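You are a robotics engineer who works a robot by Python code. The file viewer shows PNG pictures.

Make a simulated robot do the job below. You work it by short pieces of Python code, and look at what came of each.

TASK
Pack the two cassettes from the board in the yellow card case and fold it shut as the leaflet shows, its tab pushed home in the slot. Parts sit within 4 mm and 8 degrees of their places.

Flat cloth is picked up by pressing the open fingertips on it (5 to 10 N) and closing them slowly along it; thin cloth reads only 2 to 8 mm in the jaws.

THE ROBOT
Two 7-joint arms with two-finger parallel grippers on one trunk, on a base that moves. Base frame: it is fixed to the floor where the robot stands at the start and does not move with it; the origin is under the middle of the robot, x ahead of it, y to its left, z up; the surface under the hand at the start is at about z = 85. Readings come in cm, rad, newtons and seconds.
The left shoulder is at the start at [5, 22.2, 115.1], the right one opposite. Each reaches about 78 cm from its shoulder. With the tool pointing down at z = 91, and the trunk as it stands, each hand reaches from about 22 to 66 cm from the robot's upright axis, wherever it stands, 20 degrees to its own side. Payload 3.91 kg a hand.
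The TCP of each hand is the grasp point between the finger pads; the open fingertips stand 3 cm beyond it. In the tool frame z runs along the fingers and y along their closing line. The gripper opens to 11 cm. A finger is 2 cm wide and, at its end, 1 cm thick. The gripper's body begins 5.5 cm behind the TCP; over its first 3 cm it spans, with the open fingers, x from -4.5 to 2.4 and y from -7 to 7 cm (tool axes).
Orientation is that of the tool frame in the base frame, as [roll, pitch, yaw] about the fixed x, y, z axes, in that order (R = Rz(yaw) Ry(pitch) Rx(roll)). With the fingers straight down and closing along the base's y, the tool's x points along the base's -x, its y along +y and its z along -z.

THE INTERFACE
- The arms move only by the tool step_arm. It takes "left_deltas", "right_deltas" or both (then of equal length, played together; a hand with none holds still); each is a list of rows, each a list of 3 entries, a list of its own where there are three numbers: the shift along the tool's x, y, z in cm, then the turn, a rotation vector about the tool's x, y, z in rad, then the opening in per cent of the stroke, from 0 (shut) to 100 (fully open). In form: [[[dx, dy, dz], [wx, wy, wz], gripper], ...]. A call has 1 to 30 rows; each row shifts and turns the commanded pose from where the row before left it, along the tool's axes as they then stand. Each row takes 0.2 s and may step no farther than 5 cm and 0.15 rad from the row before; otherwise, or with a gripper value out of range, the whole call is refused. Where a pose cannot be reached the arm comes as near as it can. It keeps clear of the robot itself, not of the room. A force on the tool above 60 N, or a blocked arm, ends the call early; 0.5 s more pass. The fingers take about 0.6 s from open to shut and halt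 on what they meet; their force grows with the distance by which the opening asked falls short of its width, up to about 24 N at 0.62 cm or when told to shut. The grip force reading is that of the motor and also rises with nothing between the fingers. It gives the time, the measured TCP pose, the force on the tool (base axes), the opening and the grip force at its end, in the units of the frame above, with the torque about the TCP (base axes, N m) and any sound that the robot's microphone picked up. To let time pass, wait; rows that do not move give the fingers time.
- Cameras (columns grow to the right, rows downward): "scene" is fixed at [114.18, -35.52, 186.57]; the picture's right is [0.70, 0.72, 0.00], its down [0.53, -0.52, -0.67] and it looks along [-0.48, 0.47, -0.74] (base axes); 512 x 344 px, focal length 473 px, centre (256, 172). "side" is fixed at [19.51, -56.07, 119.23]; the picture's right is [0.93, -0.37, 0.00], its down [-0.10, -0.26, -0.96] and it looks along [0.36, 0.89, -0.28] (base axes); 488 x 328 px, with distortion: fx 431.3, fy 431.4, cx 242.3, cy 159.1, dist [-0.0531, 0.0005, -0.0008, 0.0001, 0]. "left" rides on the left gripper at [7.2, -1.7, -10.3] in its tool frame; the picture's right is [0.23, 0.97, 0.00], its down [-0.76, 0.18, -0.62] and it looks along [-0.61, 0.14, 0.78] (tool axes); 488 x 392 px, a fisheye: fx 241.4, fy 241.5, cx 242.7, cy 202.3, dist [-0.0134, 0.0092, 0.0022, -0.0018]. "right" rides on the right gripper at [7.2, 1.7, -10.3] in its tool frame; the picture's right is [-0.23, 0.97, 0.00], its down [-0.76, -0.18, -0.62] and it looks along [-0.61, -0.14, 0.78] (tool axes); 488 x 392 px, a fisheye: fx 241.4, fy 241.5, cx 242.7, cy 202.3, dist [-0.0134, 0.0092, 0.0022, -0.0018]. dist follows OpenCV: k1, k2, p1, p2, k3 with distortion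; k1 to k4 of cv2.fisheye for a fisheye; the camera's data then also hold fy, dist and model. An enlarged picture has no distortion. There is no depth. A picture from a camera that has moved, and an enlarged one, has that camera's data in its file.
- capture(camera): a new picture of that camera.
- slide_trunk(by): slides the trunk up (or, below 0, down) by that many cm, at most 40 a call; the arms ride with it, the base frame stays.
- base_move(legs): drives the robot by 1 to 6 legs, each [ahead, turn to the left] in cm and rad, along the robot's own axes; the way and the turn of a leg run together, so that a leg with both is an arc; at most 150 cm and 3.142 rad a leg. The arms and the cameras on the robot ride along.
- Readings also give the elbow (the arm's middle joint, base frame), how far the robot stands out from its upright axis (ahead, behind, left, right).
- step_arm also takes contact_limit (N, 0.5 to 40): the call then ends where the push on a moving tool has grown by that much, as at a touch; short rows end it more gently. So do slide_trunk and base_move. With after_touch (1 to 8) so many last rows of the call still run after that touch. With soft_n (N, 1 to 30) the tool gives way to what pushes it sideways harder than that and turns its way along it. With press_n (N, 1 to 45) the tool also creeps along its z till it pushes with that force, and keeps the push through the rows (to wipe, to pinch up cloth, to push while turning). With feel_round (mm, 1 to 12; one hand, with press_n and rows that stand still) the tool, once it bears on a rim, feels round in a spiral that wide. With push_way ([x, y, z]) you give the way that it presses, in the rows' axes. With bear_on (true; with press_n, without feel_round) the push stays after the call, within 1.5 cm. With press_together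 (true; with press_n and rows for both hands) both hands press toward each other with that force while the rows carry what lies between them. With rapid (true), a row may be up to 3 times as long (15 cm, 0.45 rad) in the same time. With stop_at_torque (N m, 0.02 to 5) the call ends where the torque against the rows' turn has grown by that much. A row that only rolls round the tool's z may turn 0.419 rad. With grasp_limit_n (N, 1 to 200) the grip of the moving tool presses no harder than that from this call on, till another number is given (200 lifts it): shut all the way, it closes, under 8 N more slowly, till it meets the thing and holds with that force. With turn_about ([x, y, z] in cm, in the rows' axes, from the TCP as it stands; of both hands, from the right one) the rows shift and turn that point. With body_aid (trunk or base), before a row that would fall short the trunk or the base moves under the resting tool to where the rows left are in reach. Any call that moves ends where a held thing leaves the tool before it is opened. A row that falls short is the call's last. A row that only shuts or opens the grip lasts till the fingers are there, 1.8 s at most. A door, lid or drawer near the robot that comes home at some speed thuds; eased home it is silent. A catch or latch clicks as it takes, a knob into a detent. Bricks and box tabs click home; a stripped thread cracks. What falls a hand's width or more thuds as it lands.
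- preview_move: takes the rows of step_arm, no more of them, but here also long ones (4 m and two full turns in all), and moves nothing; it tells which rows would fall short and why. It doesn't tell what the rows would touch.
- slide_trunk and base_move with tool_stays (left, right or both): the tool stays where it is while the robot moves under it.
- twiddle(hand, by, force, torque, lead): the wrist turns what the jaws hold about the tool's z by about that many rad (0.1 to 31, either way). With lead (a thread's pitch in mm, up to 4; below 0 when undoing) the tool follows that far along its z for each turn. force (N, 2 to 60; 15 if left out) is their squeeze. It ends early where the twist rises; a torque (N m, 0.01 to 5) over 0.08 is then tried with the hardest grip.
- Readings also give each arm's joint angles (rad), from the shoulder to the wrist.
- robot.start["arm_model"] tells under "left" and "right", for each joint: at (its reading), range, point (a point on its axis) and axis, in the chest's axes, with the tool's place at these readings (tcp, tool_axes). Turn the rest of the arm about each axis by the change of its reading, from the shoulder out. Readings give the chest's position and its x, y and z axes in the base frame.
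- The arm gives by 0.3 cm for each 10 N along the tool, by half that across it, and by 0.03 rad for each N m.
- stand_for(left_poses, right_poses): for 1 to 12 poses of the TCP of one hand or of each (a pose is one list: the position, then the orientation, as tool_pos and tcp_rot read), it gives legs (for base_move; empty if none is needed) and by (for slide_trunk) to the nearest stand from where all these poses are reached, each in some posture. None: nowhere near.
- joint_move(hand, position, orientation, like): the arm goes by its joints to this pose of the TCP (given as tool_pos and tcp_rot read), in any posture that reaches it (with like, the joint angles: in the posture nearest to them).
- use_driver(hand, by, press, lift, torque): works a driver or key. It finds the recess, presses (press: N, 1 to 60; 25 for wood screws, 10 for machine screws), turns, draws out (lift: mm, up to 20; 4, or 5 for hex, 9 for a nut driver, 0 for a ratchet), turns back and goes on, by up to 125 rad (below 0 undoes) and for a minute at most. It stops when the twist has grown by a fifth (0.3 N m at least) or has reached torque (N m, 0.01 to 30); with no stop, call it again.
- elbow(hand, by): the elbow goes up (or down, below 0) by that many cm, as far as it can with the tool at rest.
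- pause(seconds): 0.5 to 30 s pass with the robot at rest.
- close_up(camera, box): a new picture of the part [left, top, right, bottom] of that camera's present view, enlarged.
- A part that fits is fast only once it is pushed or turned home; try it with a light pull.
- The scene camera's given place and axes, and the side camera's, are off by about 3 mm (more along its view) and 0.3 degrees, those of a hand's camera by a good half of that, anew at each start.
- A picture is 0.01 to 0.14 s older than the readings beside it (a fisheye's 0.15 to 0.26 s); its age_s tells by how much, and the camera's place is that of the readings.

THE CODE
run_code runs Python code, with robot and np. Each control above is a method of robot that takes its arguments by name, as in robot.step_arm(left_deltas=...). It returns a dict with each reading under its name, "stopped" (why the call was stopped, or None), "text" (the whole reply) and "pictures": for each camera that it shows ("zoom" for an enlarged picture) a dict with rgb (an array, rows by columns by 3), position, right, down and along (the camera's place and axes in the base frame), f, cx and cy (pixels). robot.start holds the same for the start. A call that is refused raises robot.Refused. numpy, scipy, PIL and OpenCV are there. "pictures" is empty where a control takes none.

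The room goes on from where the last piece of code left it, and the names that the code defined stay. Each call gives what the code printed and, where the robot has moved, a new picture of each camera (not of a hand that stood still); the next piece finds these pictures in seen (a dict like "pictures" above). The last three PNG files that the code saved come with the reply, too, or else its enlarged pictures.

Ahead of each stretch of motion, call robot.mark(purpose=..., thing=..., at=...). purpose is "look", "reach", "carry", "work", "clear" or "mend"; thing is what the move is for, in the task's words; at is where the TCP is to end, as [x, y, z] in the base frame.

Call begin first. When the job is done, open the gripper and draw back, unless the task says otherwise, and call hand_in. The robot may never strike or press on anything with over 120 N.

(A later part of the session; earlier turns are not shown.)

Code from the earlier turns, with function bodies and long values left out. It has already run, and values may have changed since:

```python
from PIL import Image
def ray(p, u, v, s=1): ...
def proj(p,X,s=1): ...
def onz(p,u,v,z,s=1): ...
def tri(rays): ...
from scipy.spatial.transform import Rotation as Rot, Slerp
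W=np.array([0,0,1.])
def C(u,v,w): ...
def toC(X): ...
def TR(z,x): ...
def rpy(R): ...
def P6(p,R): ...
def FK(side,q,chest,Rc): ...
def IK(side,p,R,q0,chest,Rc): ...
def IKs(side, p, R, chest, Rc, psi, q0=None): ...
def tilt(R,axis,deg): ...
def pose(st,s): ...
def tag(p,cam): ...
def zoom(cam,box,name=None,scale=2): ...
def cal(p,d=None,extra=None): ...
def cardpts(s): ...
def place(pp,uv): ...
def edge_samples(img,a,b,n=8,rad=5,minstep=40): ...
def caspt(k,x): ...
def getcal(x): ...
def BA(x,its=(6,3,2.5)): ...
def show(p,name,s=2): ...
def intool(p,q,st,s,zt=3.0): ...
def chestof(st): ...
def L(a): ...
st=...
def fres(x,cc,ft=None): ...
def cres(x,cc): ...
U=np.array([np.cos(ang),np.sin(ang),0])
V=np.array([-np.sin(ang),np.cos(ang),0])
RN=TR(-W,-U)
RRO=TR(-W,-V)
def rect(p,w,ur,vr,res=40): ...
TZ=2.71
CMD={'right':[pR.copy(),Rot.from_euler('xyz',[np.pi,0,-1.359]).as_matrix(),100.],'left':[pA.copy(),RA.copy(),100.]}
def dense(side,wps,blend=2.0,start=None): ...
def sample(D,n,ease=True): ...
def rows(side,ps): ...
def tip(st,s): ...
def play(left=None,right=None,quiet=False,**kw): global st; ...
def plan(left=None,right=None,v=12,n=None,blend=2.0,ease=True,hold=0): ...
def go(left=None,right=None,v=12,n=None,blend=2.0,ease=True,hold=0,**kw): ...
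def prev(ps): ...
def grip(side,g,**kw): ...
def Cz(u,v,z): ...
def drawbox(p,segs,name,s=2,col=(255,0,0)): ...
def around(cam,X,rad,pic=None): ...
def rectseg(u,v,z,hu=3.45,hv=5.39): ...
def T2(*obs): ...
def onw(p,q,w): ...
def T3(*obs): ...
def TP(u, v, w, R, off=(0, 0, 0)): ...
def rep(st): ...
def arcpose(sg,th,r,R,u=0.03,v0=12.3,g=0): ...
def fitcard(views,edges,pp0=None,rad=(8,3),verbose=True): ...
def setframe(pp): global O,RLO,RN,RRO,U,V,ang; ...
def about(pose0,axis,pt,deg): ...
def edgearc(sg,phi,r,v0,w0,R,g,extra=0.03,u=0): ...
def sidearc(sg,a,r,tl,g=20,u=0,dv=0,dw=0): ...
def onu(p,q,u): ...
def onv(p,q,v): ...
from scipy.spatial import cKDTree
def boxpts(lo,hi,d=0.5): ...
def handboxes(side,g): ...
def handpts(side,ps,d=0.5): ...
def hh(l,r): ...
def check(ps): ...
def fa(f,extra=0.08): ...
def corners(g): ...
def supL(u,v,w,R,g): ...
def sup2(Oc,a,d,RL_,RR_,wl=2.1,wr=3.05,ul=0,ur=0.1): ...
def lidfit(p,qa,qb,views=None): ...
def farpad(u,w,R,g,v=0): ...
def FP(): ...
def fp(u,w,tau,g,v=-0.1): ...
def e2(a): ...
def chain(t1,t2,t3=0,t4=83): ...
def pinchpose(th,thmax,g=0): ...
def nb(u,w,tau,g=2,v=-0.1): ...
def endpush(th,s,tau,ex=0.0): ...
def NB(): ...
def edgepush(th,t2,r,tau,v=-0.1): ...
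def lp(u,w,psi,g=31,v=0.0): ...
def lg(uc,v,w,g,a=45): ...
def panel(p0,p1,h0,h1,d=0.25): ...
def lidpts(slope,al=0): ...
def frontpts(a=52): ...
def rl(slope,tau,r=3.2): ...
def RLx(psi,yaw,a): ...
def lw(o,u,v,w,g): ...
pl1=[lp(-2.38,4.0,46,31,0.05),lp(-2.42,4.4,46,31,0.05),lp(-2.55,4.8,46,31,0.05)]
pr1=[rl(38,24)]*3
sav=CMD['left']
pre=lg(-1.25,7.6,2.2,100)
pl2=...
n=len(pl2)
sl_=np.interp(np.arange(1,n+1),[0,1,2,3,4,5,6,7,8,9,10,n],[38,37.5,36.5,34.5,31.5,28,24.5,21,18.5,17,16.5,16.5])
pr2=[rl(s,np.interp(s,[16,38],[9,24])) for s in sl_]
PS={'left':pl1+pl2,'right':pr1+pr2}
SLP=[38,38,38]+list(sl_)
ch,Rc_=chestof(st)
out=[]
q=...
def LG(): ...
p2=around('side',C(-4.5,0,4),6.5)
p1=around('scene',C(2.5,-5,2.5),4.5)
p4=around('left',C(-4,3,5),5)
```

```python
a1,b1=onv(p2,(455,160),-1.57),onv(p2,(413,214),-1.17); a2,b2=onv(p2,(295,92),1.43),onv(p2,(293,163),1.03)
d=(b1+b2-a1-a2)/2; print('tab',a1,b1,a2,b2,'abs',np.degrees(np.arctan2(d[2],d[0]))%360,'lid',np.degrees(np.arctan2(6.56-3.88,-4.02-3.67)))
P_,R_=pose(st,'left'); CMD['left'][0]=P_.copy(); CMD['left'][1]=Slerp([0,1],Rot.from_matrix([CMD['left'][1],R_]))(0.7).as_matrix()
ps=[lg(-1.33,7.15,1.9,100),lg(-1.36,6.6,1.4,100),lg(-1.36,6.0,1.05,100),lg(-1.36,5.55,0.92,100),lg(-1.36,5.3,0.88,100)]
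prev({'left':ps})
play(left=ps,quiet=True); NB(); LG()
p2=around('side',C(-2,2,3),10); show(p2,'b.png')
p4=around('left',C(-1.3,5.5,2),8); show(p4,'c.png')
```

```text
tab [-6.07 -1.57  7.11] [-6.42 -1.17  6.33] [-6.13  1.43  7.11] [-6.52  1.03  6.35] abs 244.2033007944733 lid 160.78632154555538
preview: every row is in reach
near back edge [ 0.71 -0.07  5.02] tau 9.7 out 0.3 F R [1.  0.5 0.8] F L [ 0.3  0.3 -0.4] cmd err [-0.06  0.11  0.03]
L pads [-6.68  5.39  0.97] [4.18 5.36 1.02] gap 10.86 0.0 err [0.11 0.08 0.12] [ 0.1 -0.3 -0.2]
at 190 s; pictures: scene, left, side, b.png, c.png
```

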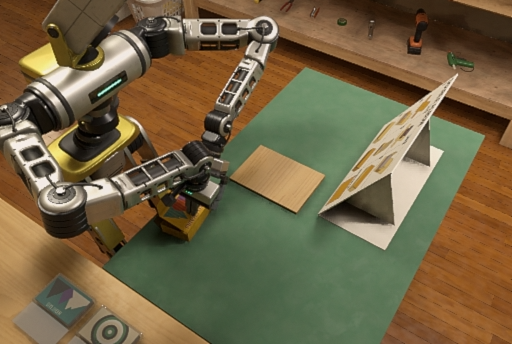

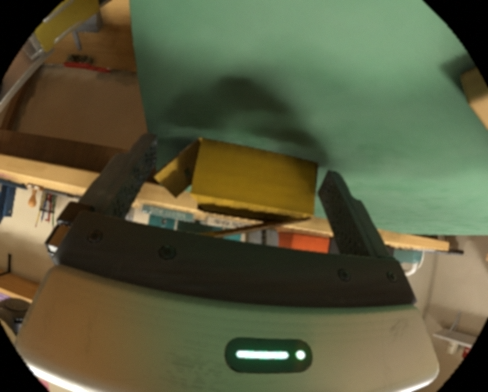

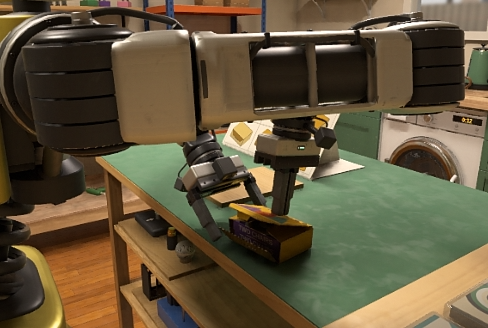

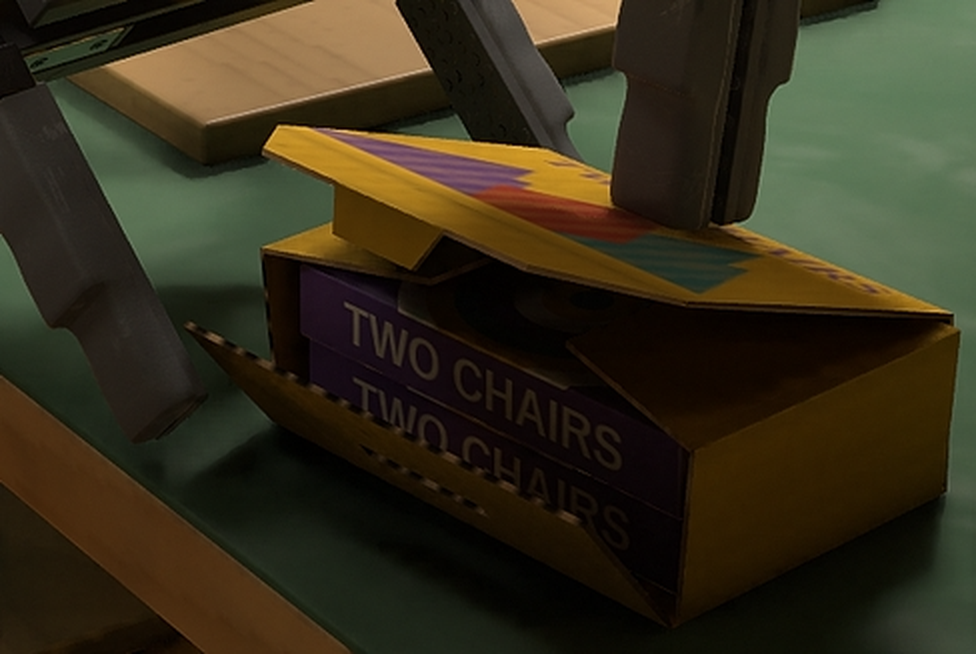

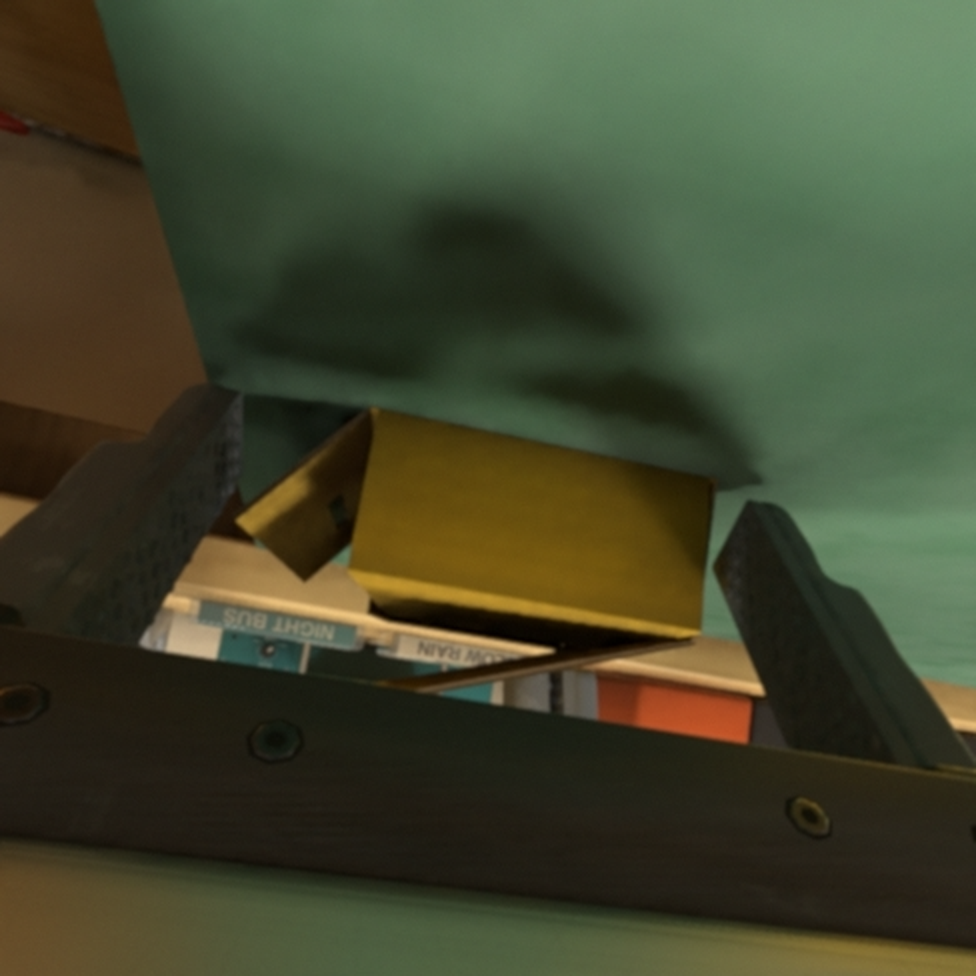

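```python
ps=[lg(-1.22,5.12,0.95,100),lg(-1.0,4.98,1.02,96),lg(-0.78,4.88,1.02,92),lg(-0.58,4.8,0.95,88),lg(-0.42,4.73,0.85,84),lg(-0.31,4.68,0.78,80),lg(-0.30,4.68,0.77,76)]
robot.mark(purpose='work',thing='front wall of the card case',at=L(ps[-1][0]))
play(left=ps,quiet=True,grasp_limit_n=10); NB(); LG()
p2=around('side',C(-2,1,3),9); show(p2,'b.png')
p4=around('left',C(-0.3,5.5,2),7); show(p4,'c.png')
p1=around('scene',C(0,-2,3),9); show(p1,'a.png')
```

```text
near back edge [ 0.72 -0.07  5.01] tau 9.7 out 0.3 F R [0.2 0.  1.7] F L [-1.1  0.5  0.9] cmd err [-0.06  0.11  0.02]
L pads [-4.4   4.85  0.81] [3.97 4.84 0.8 ] gap 8.37 0.1 err [0.09 0.17 0.04] [-0.1  0.1 -0.1]
at 192 s; pictures: scene, left, side, b.png, c.png, a.png
```

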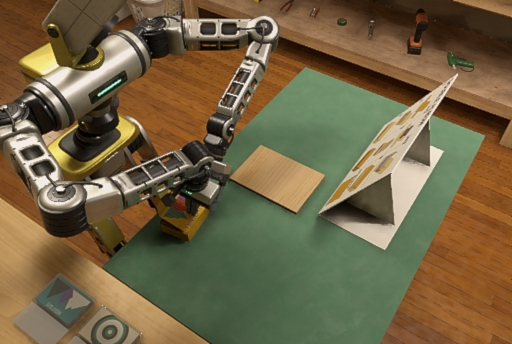

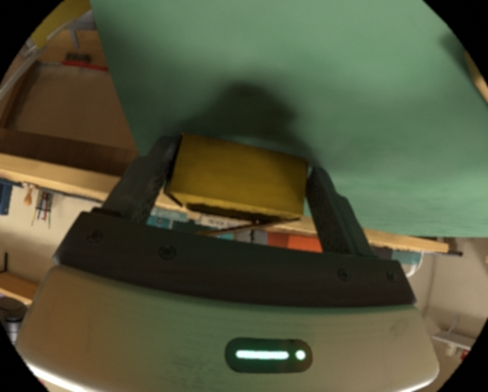

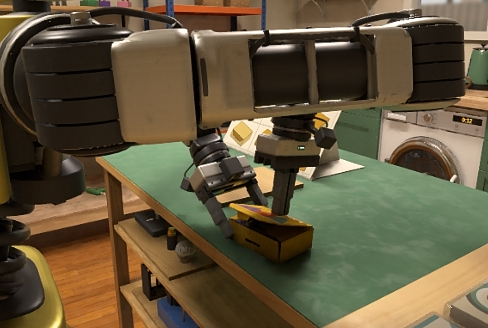

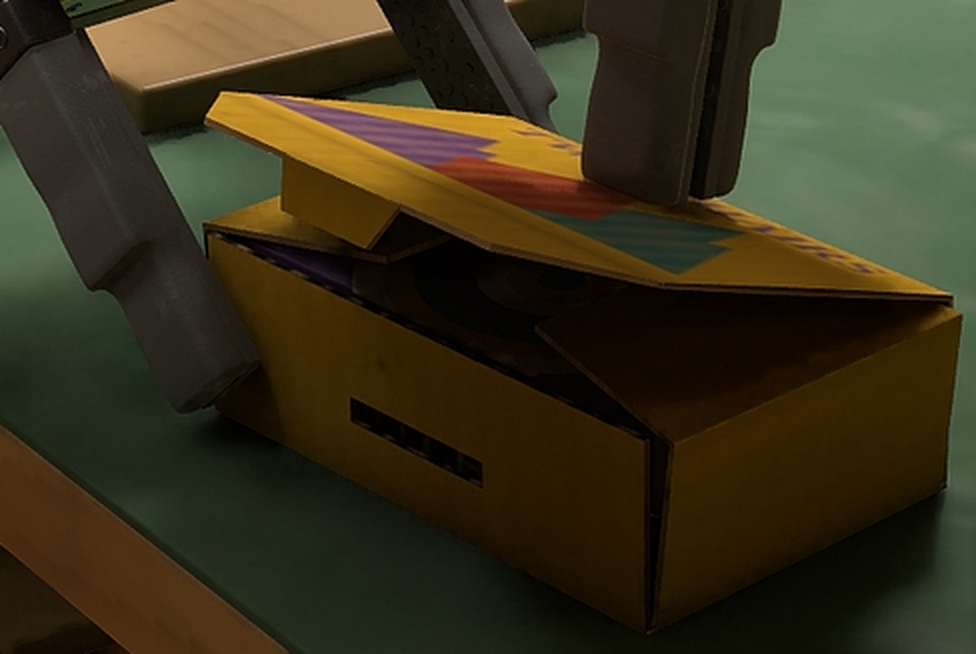

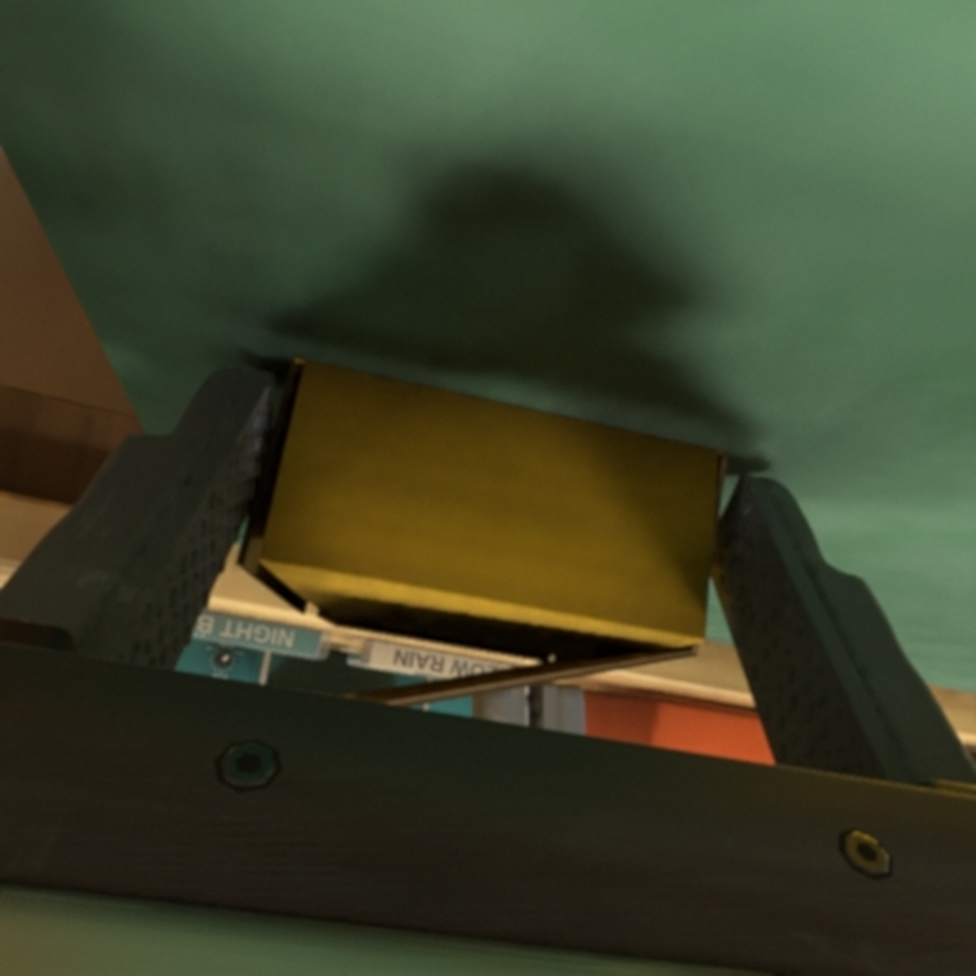

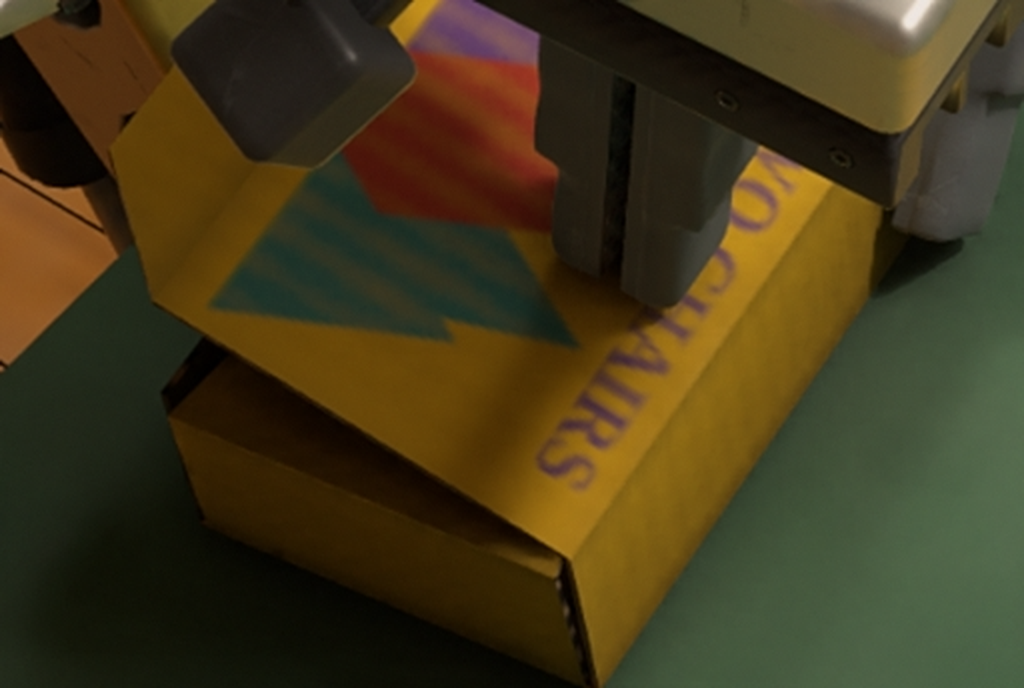

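```python
print('slot',[onv(p2,q,v_).round(2) for q,v_ in [((350,397),1.67),((350,421),1.67),((483,462),-1.81),((483,488),-1.81)]],'wall top R',T2((p1,(163,395)),(p2,(645,438))))
grip('left',0,grasp_limit_n=10,quiet=True); LG(); NB()
ps=[nb(u,w,tau,g,-0.15) for u,w,tau,g in [(0.5,4.96,8.3,2),(-0.2,4.87,6,6),(-1.2,4.75,3.8,12),(-2.4,4.62,2.2,19),(-3.6,4.49,1.2,27),(-4.8,4.37,0.6,35),(-5.9,4.27,0.3,43),(-6.7,4.2,0.2,50),(-7.05,4.15,0.2,55)]]
check({'right':ps}); prev({'right':ps})
robot.mark(purpose='work',thing='lid of the card case',at=L(ps[-1][0]))
play(right=ps,quiet=True); NB(); FP(); LG()
p2=around('side',C(-2,0,3),9); show(p2,'b.png')
p4=around('left',C(-1.5,5.5,2.5),7); show(p4,'c.png')
p1=around('scene',C(-1,-2,3),9); show(p1,'a.png')
```

```text
slot [array([-4.27,  1.67,  1.73]), array([-4.26,  1.67,  1.24]), array([-4.24, -1.81,  1.74]), array([-4.23, -1.81,  1.22])] wall top R (array([-4.31, -5.81,  3.73]), array([0.04, 0.04]))
L pads [-4.22  4.85  0.81] [3.81 4.83 0.8 ] gap 8.03 8.6 err [0.1  0.16 0.04] [-0.1  0.1 -0.1]
near back edge [ 0.7  -0.08  5.01] tau 9.7 out 0.3 F R [ 0.5 -0.4  1.4] F L [ 0.2 -0.7 -0.5] cmd err [-0.07  0.11  0.02]
hand gap [4.3 4.2 4.1 4.1 4.  3.9 3.9 3.9 3.8]
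right lowest [4.6 4.6 4.5 4.5 4.4 4.3 4.2 4.2 4.1]
preview: every row is in reach
near back edge [-7.09 -0.12  4.14] tau 0.5 out 0.1 F R [0.2 0.6 1.1] F L [ 0.2  0.3 -0.8] cmd err [-0.04  0.04 -0.03]
far pad [-0.08 -0.09  4.07] F right uvw [0.21 0.56 1.1 ] F left [ 0.23  0.34 -0.8 ] M [0.02, 0.0, 0.01] None
L pads [-4.26  4.85  0.81] [3.79 4.83 0.8 ] gap 8.05 9.3 err [0.07 0.16 0.04] [-0.1  0.1 -0.1]
at 195 s; pictures: scene, right, left, side, b.png, c.png, a.png
```

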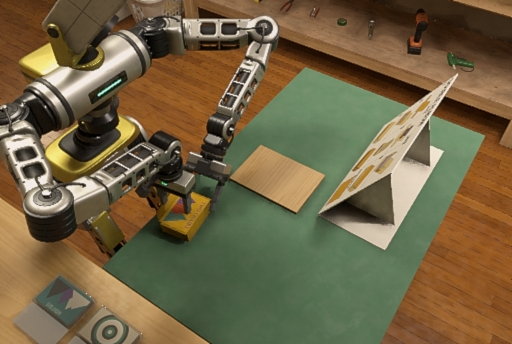

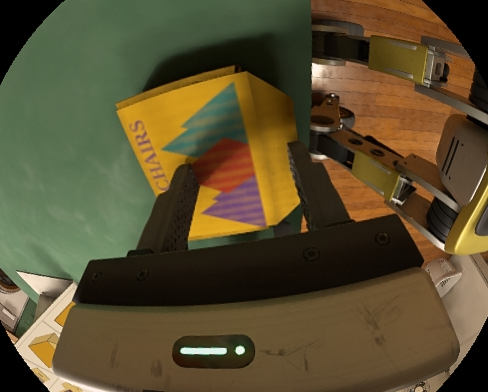

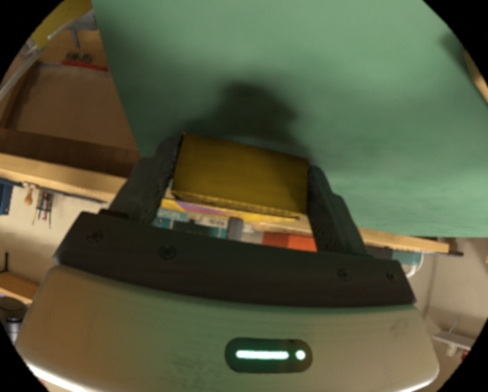

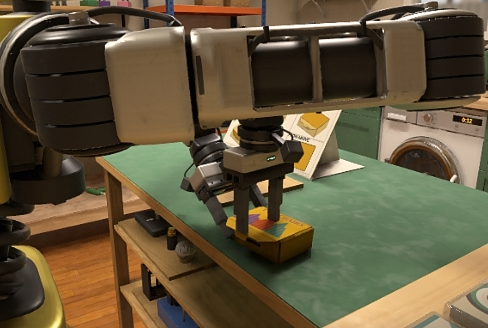

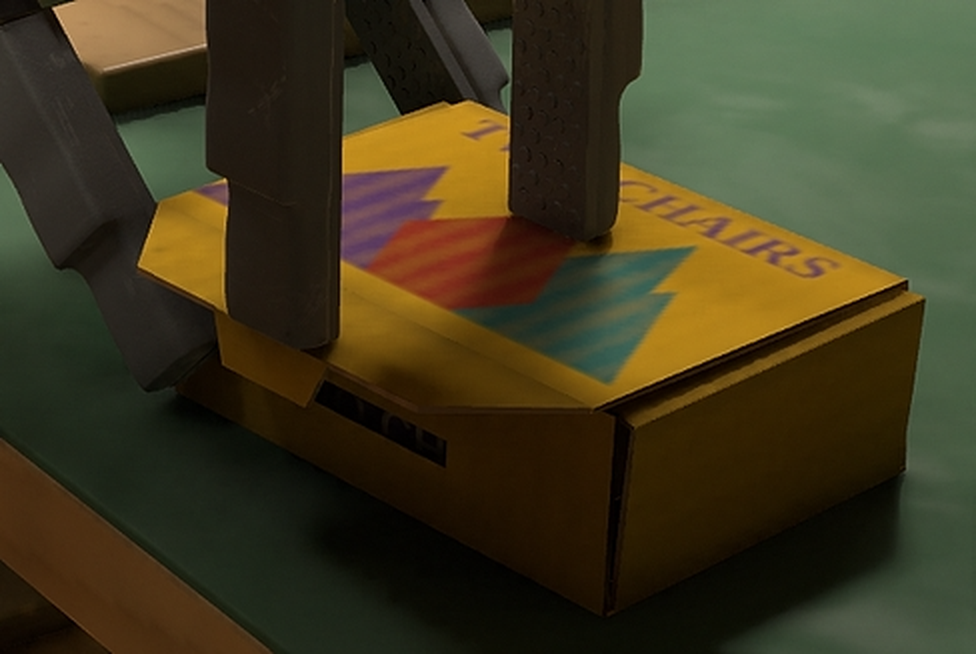

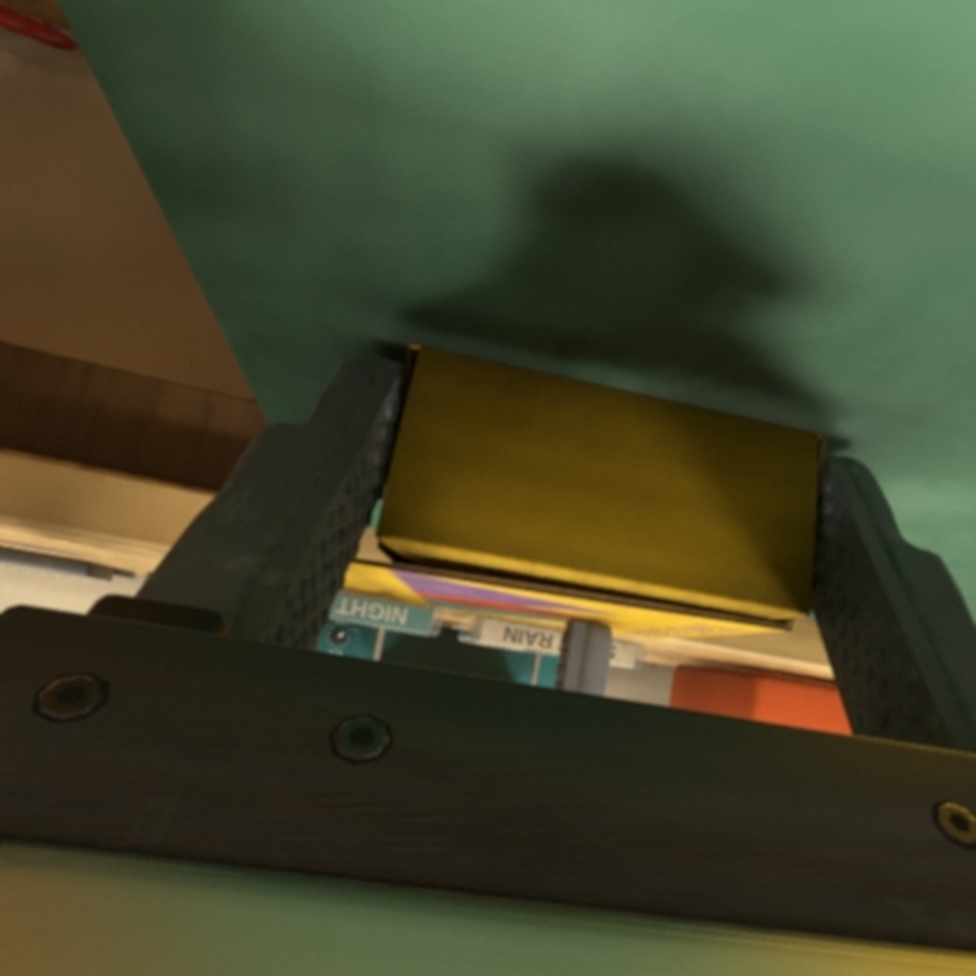

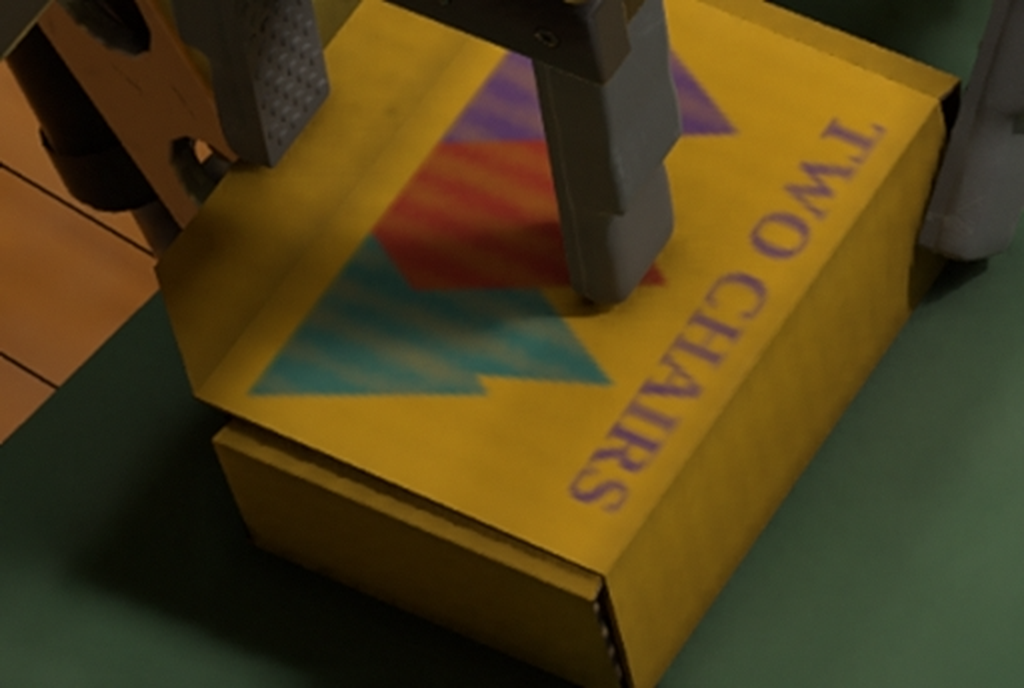

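```python
print('lip hinge R top',T2((p1,(195,394)),(p2,(594,407))),'lid hinge R',T2((p1,(605,574)),(p2,(907,280))),'lip corner R',T2((p1,(156,266)),(p2,(422,408))))
print('R side top front',T2((p1,(213,441)),(p2,(635,429))),'back',T2((p1,(594,601)),(p2,(924,298))),'bottom front',T2((p1,(257,544)),(p2,(612,613))))
print('L side top back',T2((p1,(959,77)),(p4,(810,607))),'L lid hinge',T2((p1,(939,97)),(p2,(470,100)),(p4,(790,628))))
print('near pad corner',T2((p1,(271,166)),(p2,(339,342))),'far pad corner',T2((p1,(576,293)),(p2,(585,241))))
print('slot',[onv(p2,q,v_).round(2) for q,v_ in [((446,441),-1.81),((446,467),-1.81)]],'wall top R',onv(p2,(612,417),-5.8))
print('tab',onv(p2,(325,366),-1.57),onv(p2,(306,407),-1.17))
```

```text
lip hinge R top (array([-4.61, -5.78,  4.09]), array([0.01, 0.01])) lid hinge R (array([ 3.6 , -5.83,  3.87]), array([0.01, 0.01])) lip corner R (array([-6.74, -3.79,  4.07]), array([0.05, 0.05]))
R side top front (array([-4.04, -6.22,  3.64]), array([0.01, 0.01])) back (array([ 3.61, -6.24,  3.65]), array([0.01, 0.01])) bottom front (array([-4.04, -5.81, -0.01]), array([0., 0.]))
L side top back (array([3.58, 6.51, 3.38]), array([0.07, 0.07])) L lid hinge (array([3.68, 5.62, 3.8 ]), array([0.07, 0.08, 0.09]))
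near pad corner (array([-6.13, -1.06,  4.1 ]), array([0.05, 0.05])) far pad corner (array([ 0.15, -1.05,  4.06]), array([0.01, 0.01]))
slot [array([-4.16, -1.81,  1.76]), array([-4.15, -1.81,  1.25])] wall top R [-4.17 -5.8   3.75]
tab [-6.88 -1.57  4.04] [-6.95 -1.17  3.14]
at 195 s; pictures: none, as the robot has not moved
```

```python
HL=np.array([-4.58,3.92])
def lipfold(al,g,rho=1.55,wf=3.92,du=0.0):
    p=HL+rho*e2(180+al)+0.07*e2(90+al)+np.array([du,0]); tau=-np.degrees(np.arcsin((wf-p[1])/(g*0.11)))
    R=tilt(RRO,V,tau); return [TP(p[0]+0.03,-0.15,p[1]+0.02,R,(0,g*0.055,0)),R,g]
ps=[lipfold(a,g,wf=wf) for a,g,wf in [(2,55,4.03),(11,55,3.97),(23,55,3.94),(36,55,3.92),(48,52,3.92),(58,52,3.92),(66,49,3.92),(71,49,3.92)]]
fin=[lipfold(a,g) for a,g in [(80,46),(90,46),(98,43)]]
print([toC(p[0]+p[1]@np.array([0,-p[2]*.055,TZ])).round(2)[[0,2]].tolist() for p in ps+fin])
check({'right':ps+fin}); pv=robot.preview_move(right_deltas=rows('right',ps+fin))['text']; print(pv)
if 'every row' in pv:
    robot.mark(purpose='work',thing='lip and tab of the card case',at=L(fin[-1][0]))
    play(right=ps,quiet=True); NB(); FP(); LG()
    p2=around('side',C(-3.5,-1,2.3),6.5); show(p2,'b.png')
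    p3=around('right',C(-4,-2,3),5); show(p3,'c.png')
    p1=around('scene',C(-1,-2,3),9); show(p1,'a.png')
```

```text
[[-0.05, 4.05], [-0.04, 3.99], [0.02, 3.96], [0.14, 3.94], [-0.03, 3.94], [0.14, 3.94], [-0.04, 3.94], [0.07, 3.94], [-0.06, 3.94], [0.2, 3.94], [0.07, 3.94]]
hand gap [3.7 3.7 3.6 3.5 3.5 3.5 3.5 3.5 3.5 3.4 3.5]
right lowest [3.9 3.7 3.3 2.9 2.6 2.4 2.3 2.2 2.1 2.1 2.1]
every row is in reach
near back edge [-6.3  -0.07  2.29] tau -14.9 out 0.2 F R [-2.7  0.5  2.7] F L [ 1.5 -0.1 -0.8] cmd err [-0.17  0.07  0.03]
far pad [-0.12 -0.07  3.93] F right uvw [-2.71  0.46  2.7 ] F left [ 1.55 -0.14 -0.8 ] M [-0.04, 0.06, -0.01] None
L pads [-4.17  4.86  0.81] [3.85 4.86 0.8 ] gap 8.02 9.5 err [0.14 0.18 0.04] [-0.   0.1  0. ]
at 197 s; pictures: scene, right, side, b.png, c.png, a.png
```

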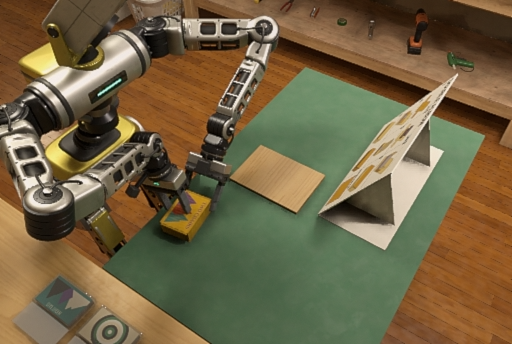

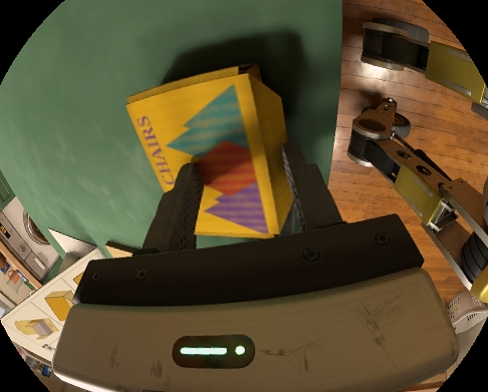

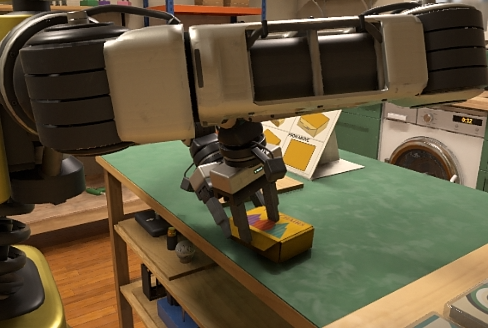

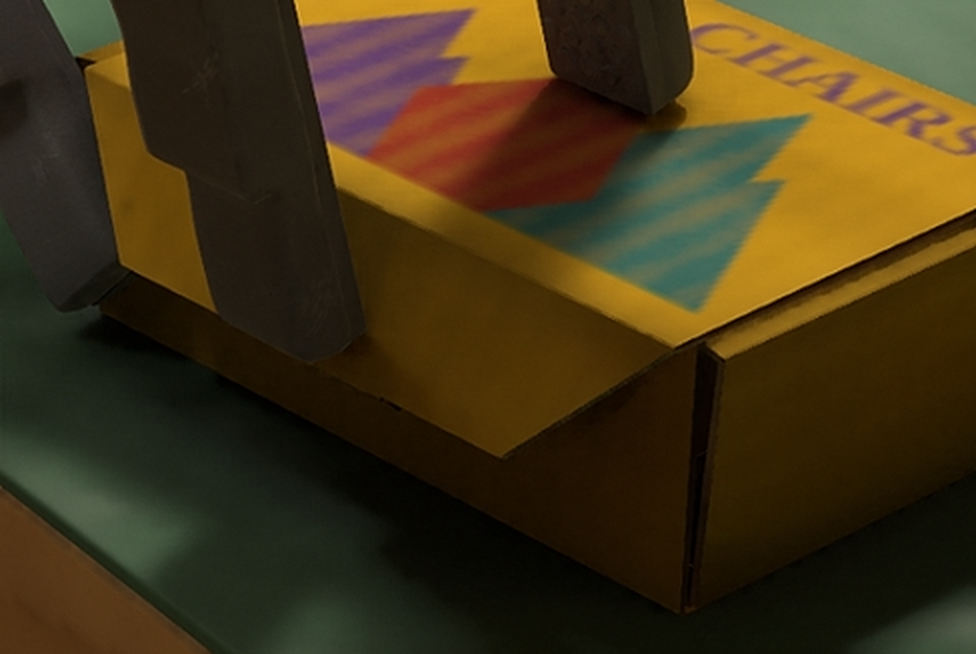

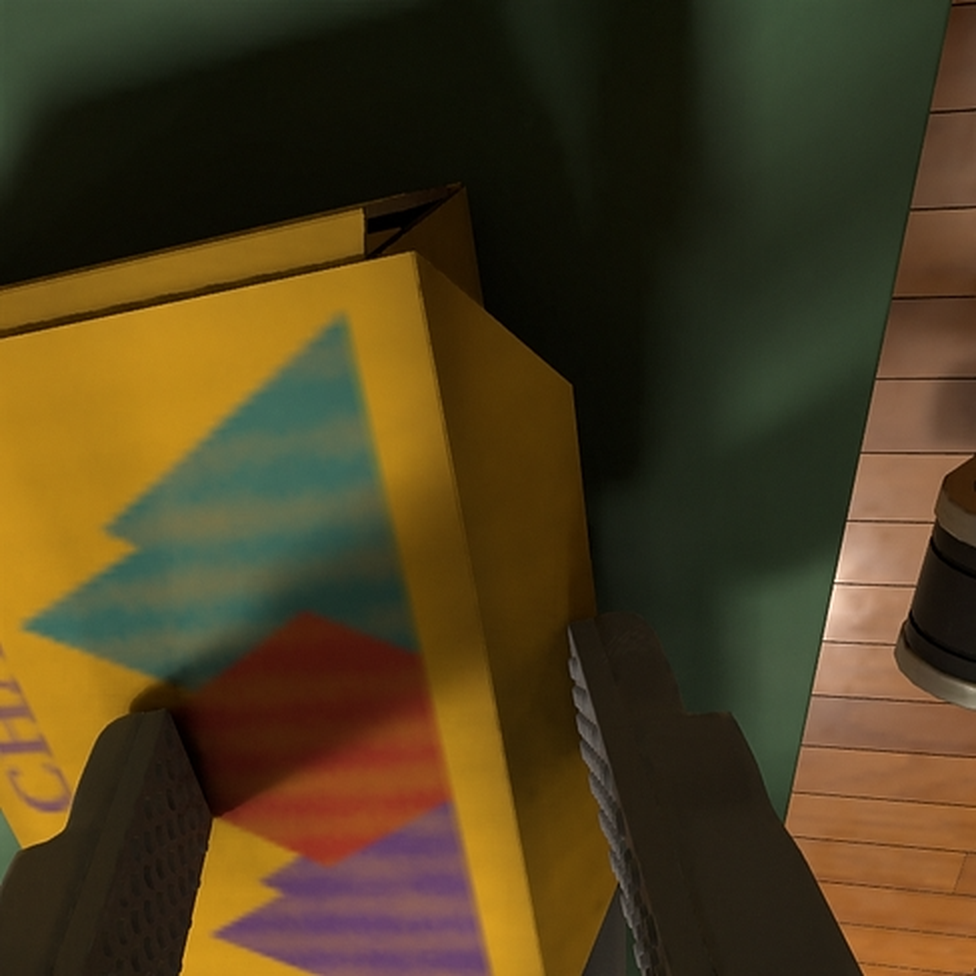

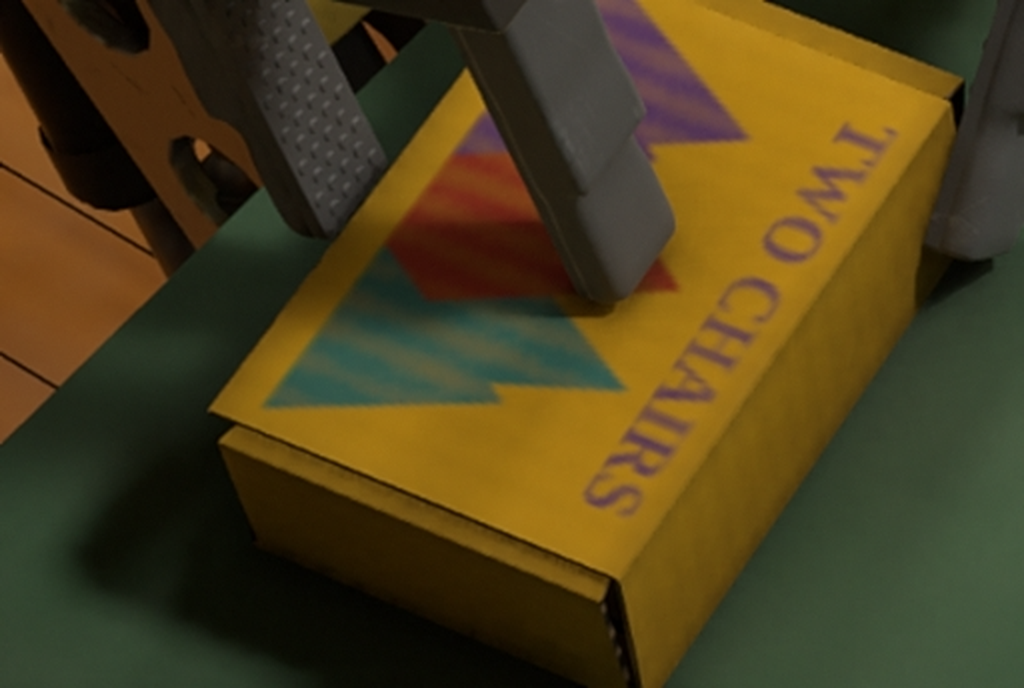

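```python
h_,_=T2((p1,(209,410)),(p2,(672,346)),(p3,(414,252))); print('lip hinge top',h_,_)
c_,_=T2((p2,(503,457)),(p3,(573,386))); print('lip corner',c_,_, onv(p2,(503,457),-3.79))
print('lip angle',np.degrees(np.arctan2(h_[2]-0.04-c_[2],h_[0]-0.05-c_[0])))
print('slot corner',onv(p2,(402,410),-1.81),'wall top',onv(p2,(697,345),-5.8),'bottom',onv(p2,(682,612),-5.8))
print('near pad',T2((p1,(327,237)),(p2,(364,333)),(p3,(568,626))))
p2=around('side',C(-4.6,-1.6,1.8),3.5); im=np.clip(p2['rgb'].astype(float)*2.6,0,255).astype(np.uint8); Image.fromarray(im).resize((976,656),Image.LANCZOS).save('b.png')
```

```text
lip hinge top [-4.4  -5.77  3.8 ] [0.03 0.03 0.03]
lip corner [-5.47 -3.82  1.91] [0.05 0.05] [-5.36 -3.79  1.85]
lip angle 61.161066827444074
slot corner [-5.25 -1.81  1.7 ] wall top [-3.97 -5.8   3.71] bottom [-4.11 -5.8   0.01]
near pad (array([-5.22, -1.03,  2.54]), array([0.04, 0.03, 0.02]))
at 197 s; pictures: b.png
```

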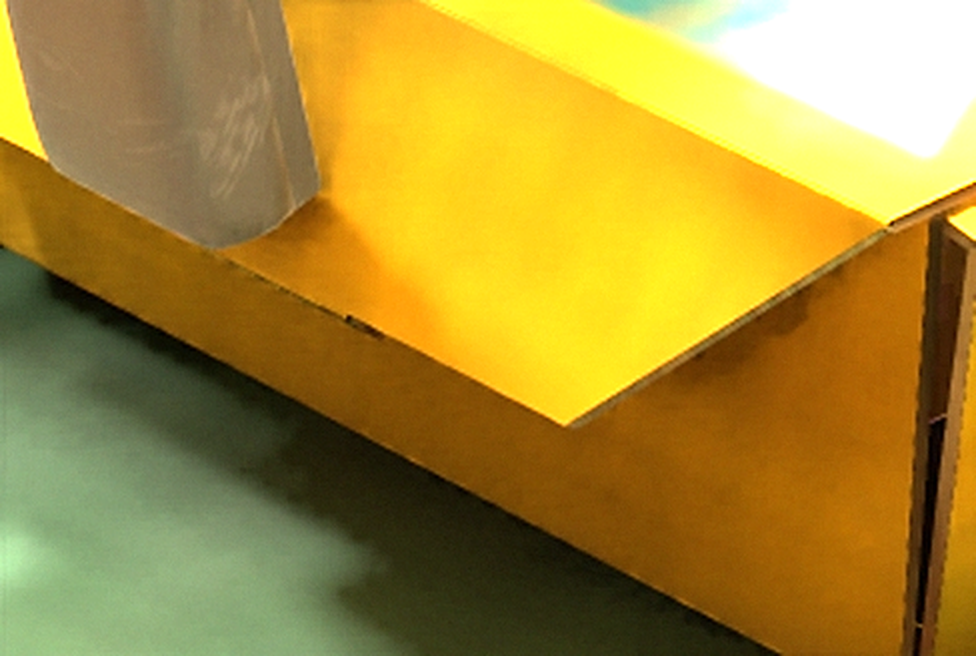

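```python
def npad(u,w,g,wf):
    tau=-np.degrees(np.arcsin((wf-w)/(g*0.11))); R=tilt(RRO,V,tau); return [TP(u,-0.15,w,R,(0,g*0.055,0)),R,g]
c=CMD['right']; n0=toC(c[0]+c[1]@np.array([0,c[2]*0.055,TZ])); print(n0)
ps=[npad(n0[0]+du,n0[2]+dw,g,wf) for du,dw,g,wf in [(0.13,0.07,49,4.0),(0.34,0.04,46,4.02),(0.5,0.0,46,4.02),(0.64,-0.03,46,4.02)]]
ps+=[ps[-1]]*2
play(right=ps,quiet=True); NB(); FP(); LG(); print([l for l in st['text'].split('\n') if 'reach' in l or 'sound' in l or 'click' in l or 'heard' in l])
p2=around('side',C(-3.5,-1,2.3),6.5); im=np.clip(p2['rgb'].astype(float)*1.8,0,255).astype(np.uint8); Image.fromarray(im).resize((im.shape[1]*2,im.shape[0]*2),Image.LANCZOS).save('b.png')
p3=around('right',C(-4,-2,3),5); show(p3,'c.png')
p1=around('scene',C(-1,-2,3),9); show(p1,'a.png')
```

```text
[-5.12 -0.15  2.5 ]
near back edge [-5.42 -0.13  2.19] tau -17.3 out 0.1 F R [-3.2  0.   0.6] F L [ 1.9 -0.1  1.6] cmd err [0.08 0.03 0.02]
far pad [ 0.43 -0.11  4.02] F right uvw [-3.2  0.   0.6] F left [ 1.9  -0.06  1.6 ] M [-0.04, 0.12, -0.03] None
L pads [-4.15  4.89  0.89] [3.87 4.95 0.88] gap 8.02 10.0 err [0.15 0.24 0.12] [-0.   0.1  0.4]
['heard: click']
at 198 s; pictures: scene, right, side, b.png, c.png, a.png
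```

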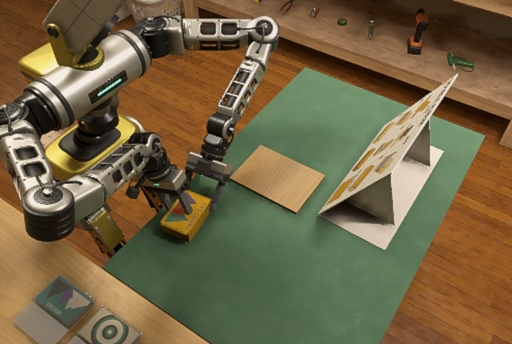

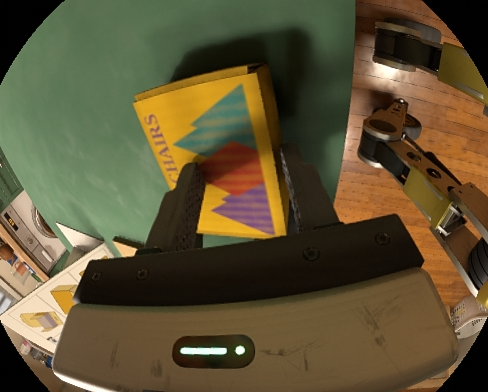

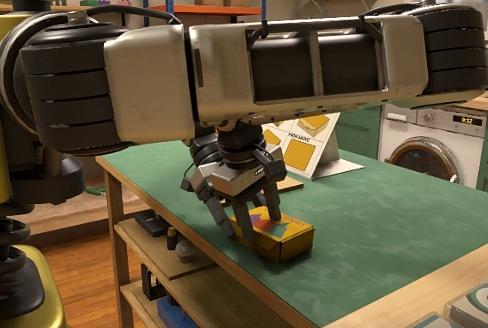

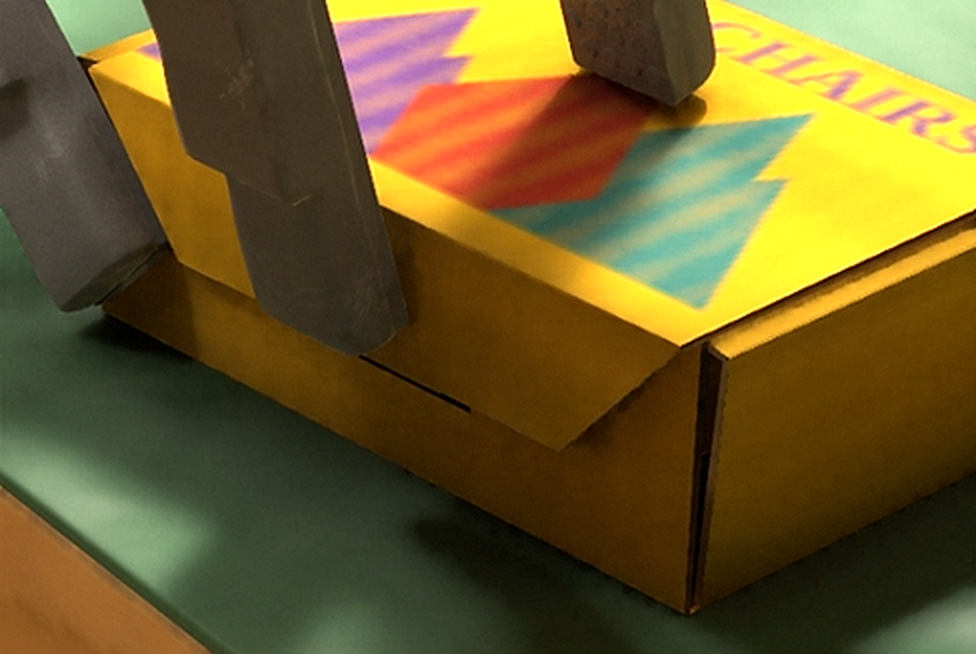

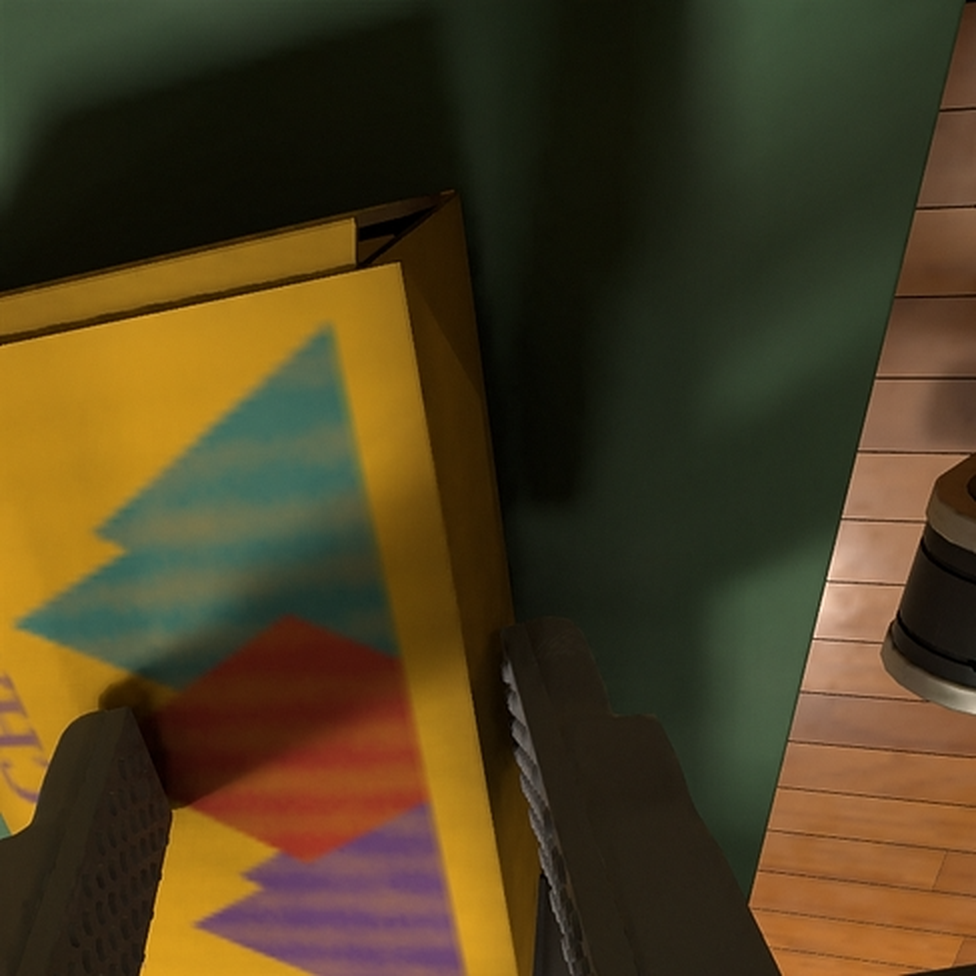

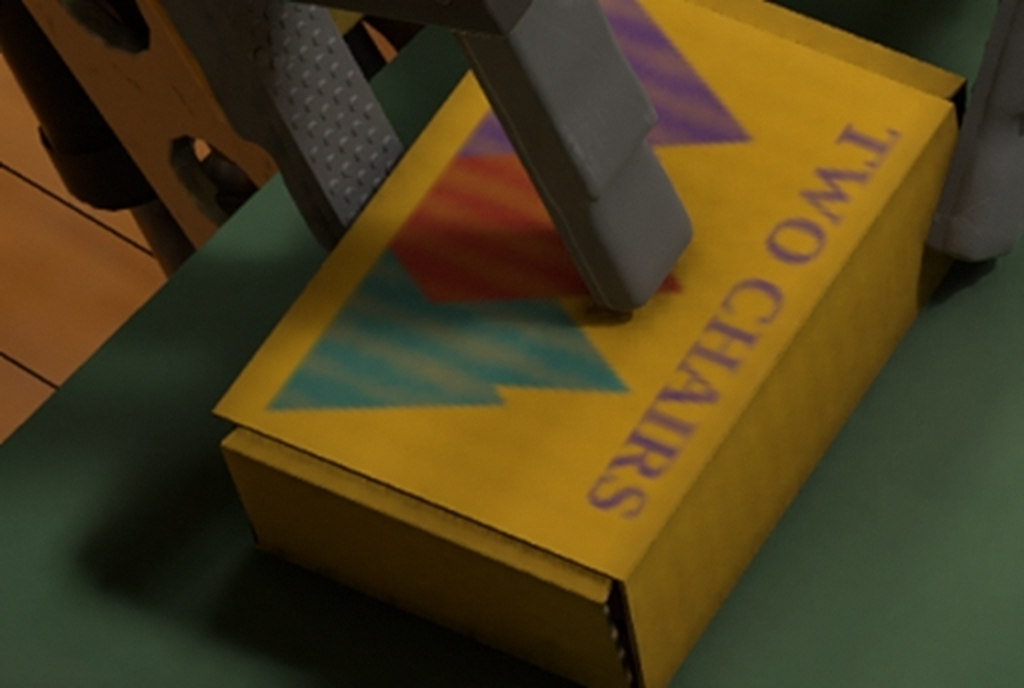

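```python
h_,_=T2((p1,(213,412)),(p2,(679,346)),(p3,(400,263))); print('lip hinge top',h_,_)
c_=onv(p2,(558,449),-3.79); print('lip corner',c_,'lip angle',np.degrees(np.arctan2(h_[2]-0.04-c_[2],h_[0]-0.05-c_[0])))
print('slot corner',onv(p2,(470,413),-1.81),'wall top',onv(p2,(700,345),-5.8),'bottom',onv(p2,(686,613),-5.8))
print(st['text'])
```

```text
lip hinge top [-4.31 -5.79  3.79] [0.02 0.02 0.03]
lip corner [-4.36 -3.79  1.6 ] lip angle 90.00380703033697
slot corner [-4.   -1.81  1.22] wall top [-3.91 -5.8   3.69] bottom [-4.03 -5.8  -0.03]
time: 198.0
left_tool_pos: [46.25, 9.61, 88.08]
left_tcp_rot: [-3.14, 0.785, 1.931]
left_force: [1.8, 0.6, 1.6]
left_mean force: [2.44, 0.81, -0.23]
left_moment: [0.01, 0.03, 0.19]
left_finger_gap: 8.02
left_finger_force: 10.0
left_joint angles: [1.587, 0.742, -2.098, 2.154, 1.119, -0.36, 0.208]
left_elbow: [32.39, 46.71, 114.17]
right_tool_pos: [46.14, 2.16, 91.12]
right_tcp_rot: [-2.839, 0.0, -1.215]
right_force: [-3.0, -1.1, 0.6]
right_mean force: [-2.81, 0.07, 1.45]
right_moment: [-0.04, 0.12, -0.03]
right_finger_gap: 5.12
right_finger_force: 1.0
right_joint angles: [1.669, 0.452, -1.88, 2.264, 1.157, -1.339, 0.141]
right_elbow: [50.4, -26.01, 116.99]
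right joints allow a turn about the tool's z of: [3.316, -3.316]
trunk travel left (down, up): [-38.9, 9.4]
robot x, y, heading: [12.22, 0.95, 0.173]
stands out: [40.5, 29.3, 48.0, 39.8]
chest position: [12.47, 1.05, 114.75]
chest axes: [[0.984, 0.178, 0.0001], [-0.178, 0.984, -0.0001], [-0.0001, 0.0001, 1.0]]
heard: click
stops so far: 2, the hardest at 60 N
at 198 s; pictures: none, as the robot has not moved
```

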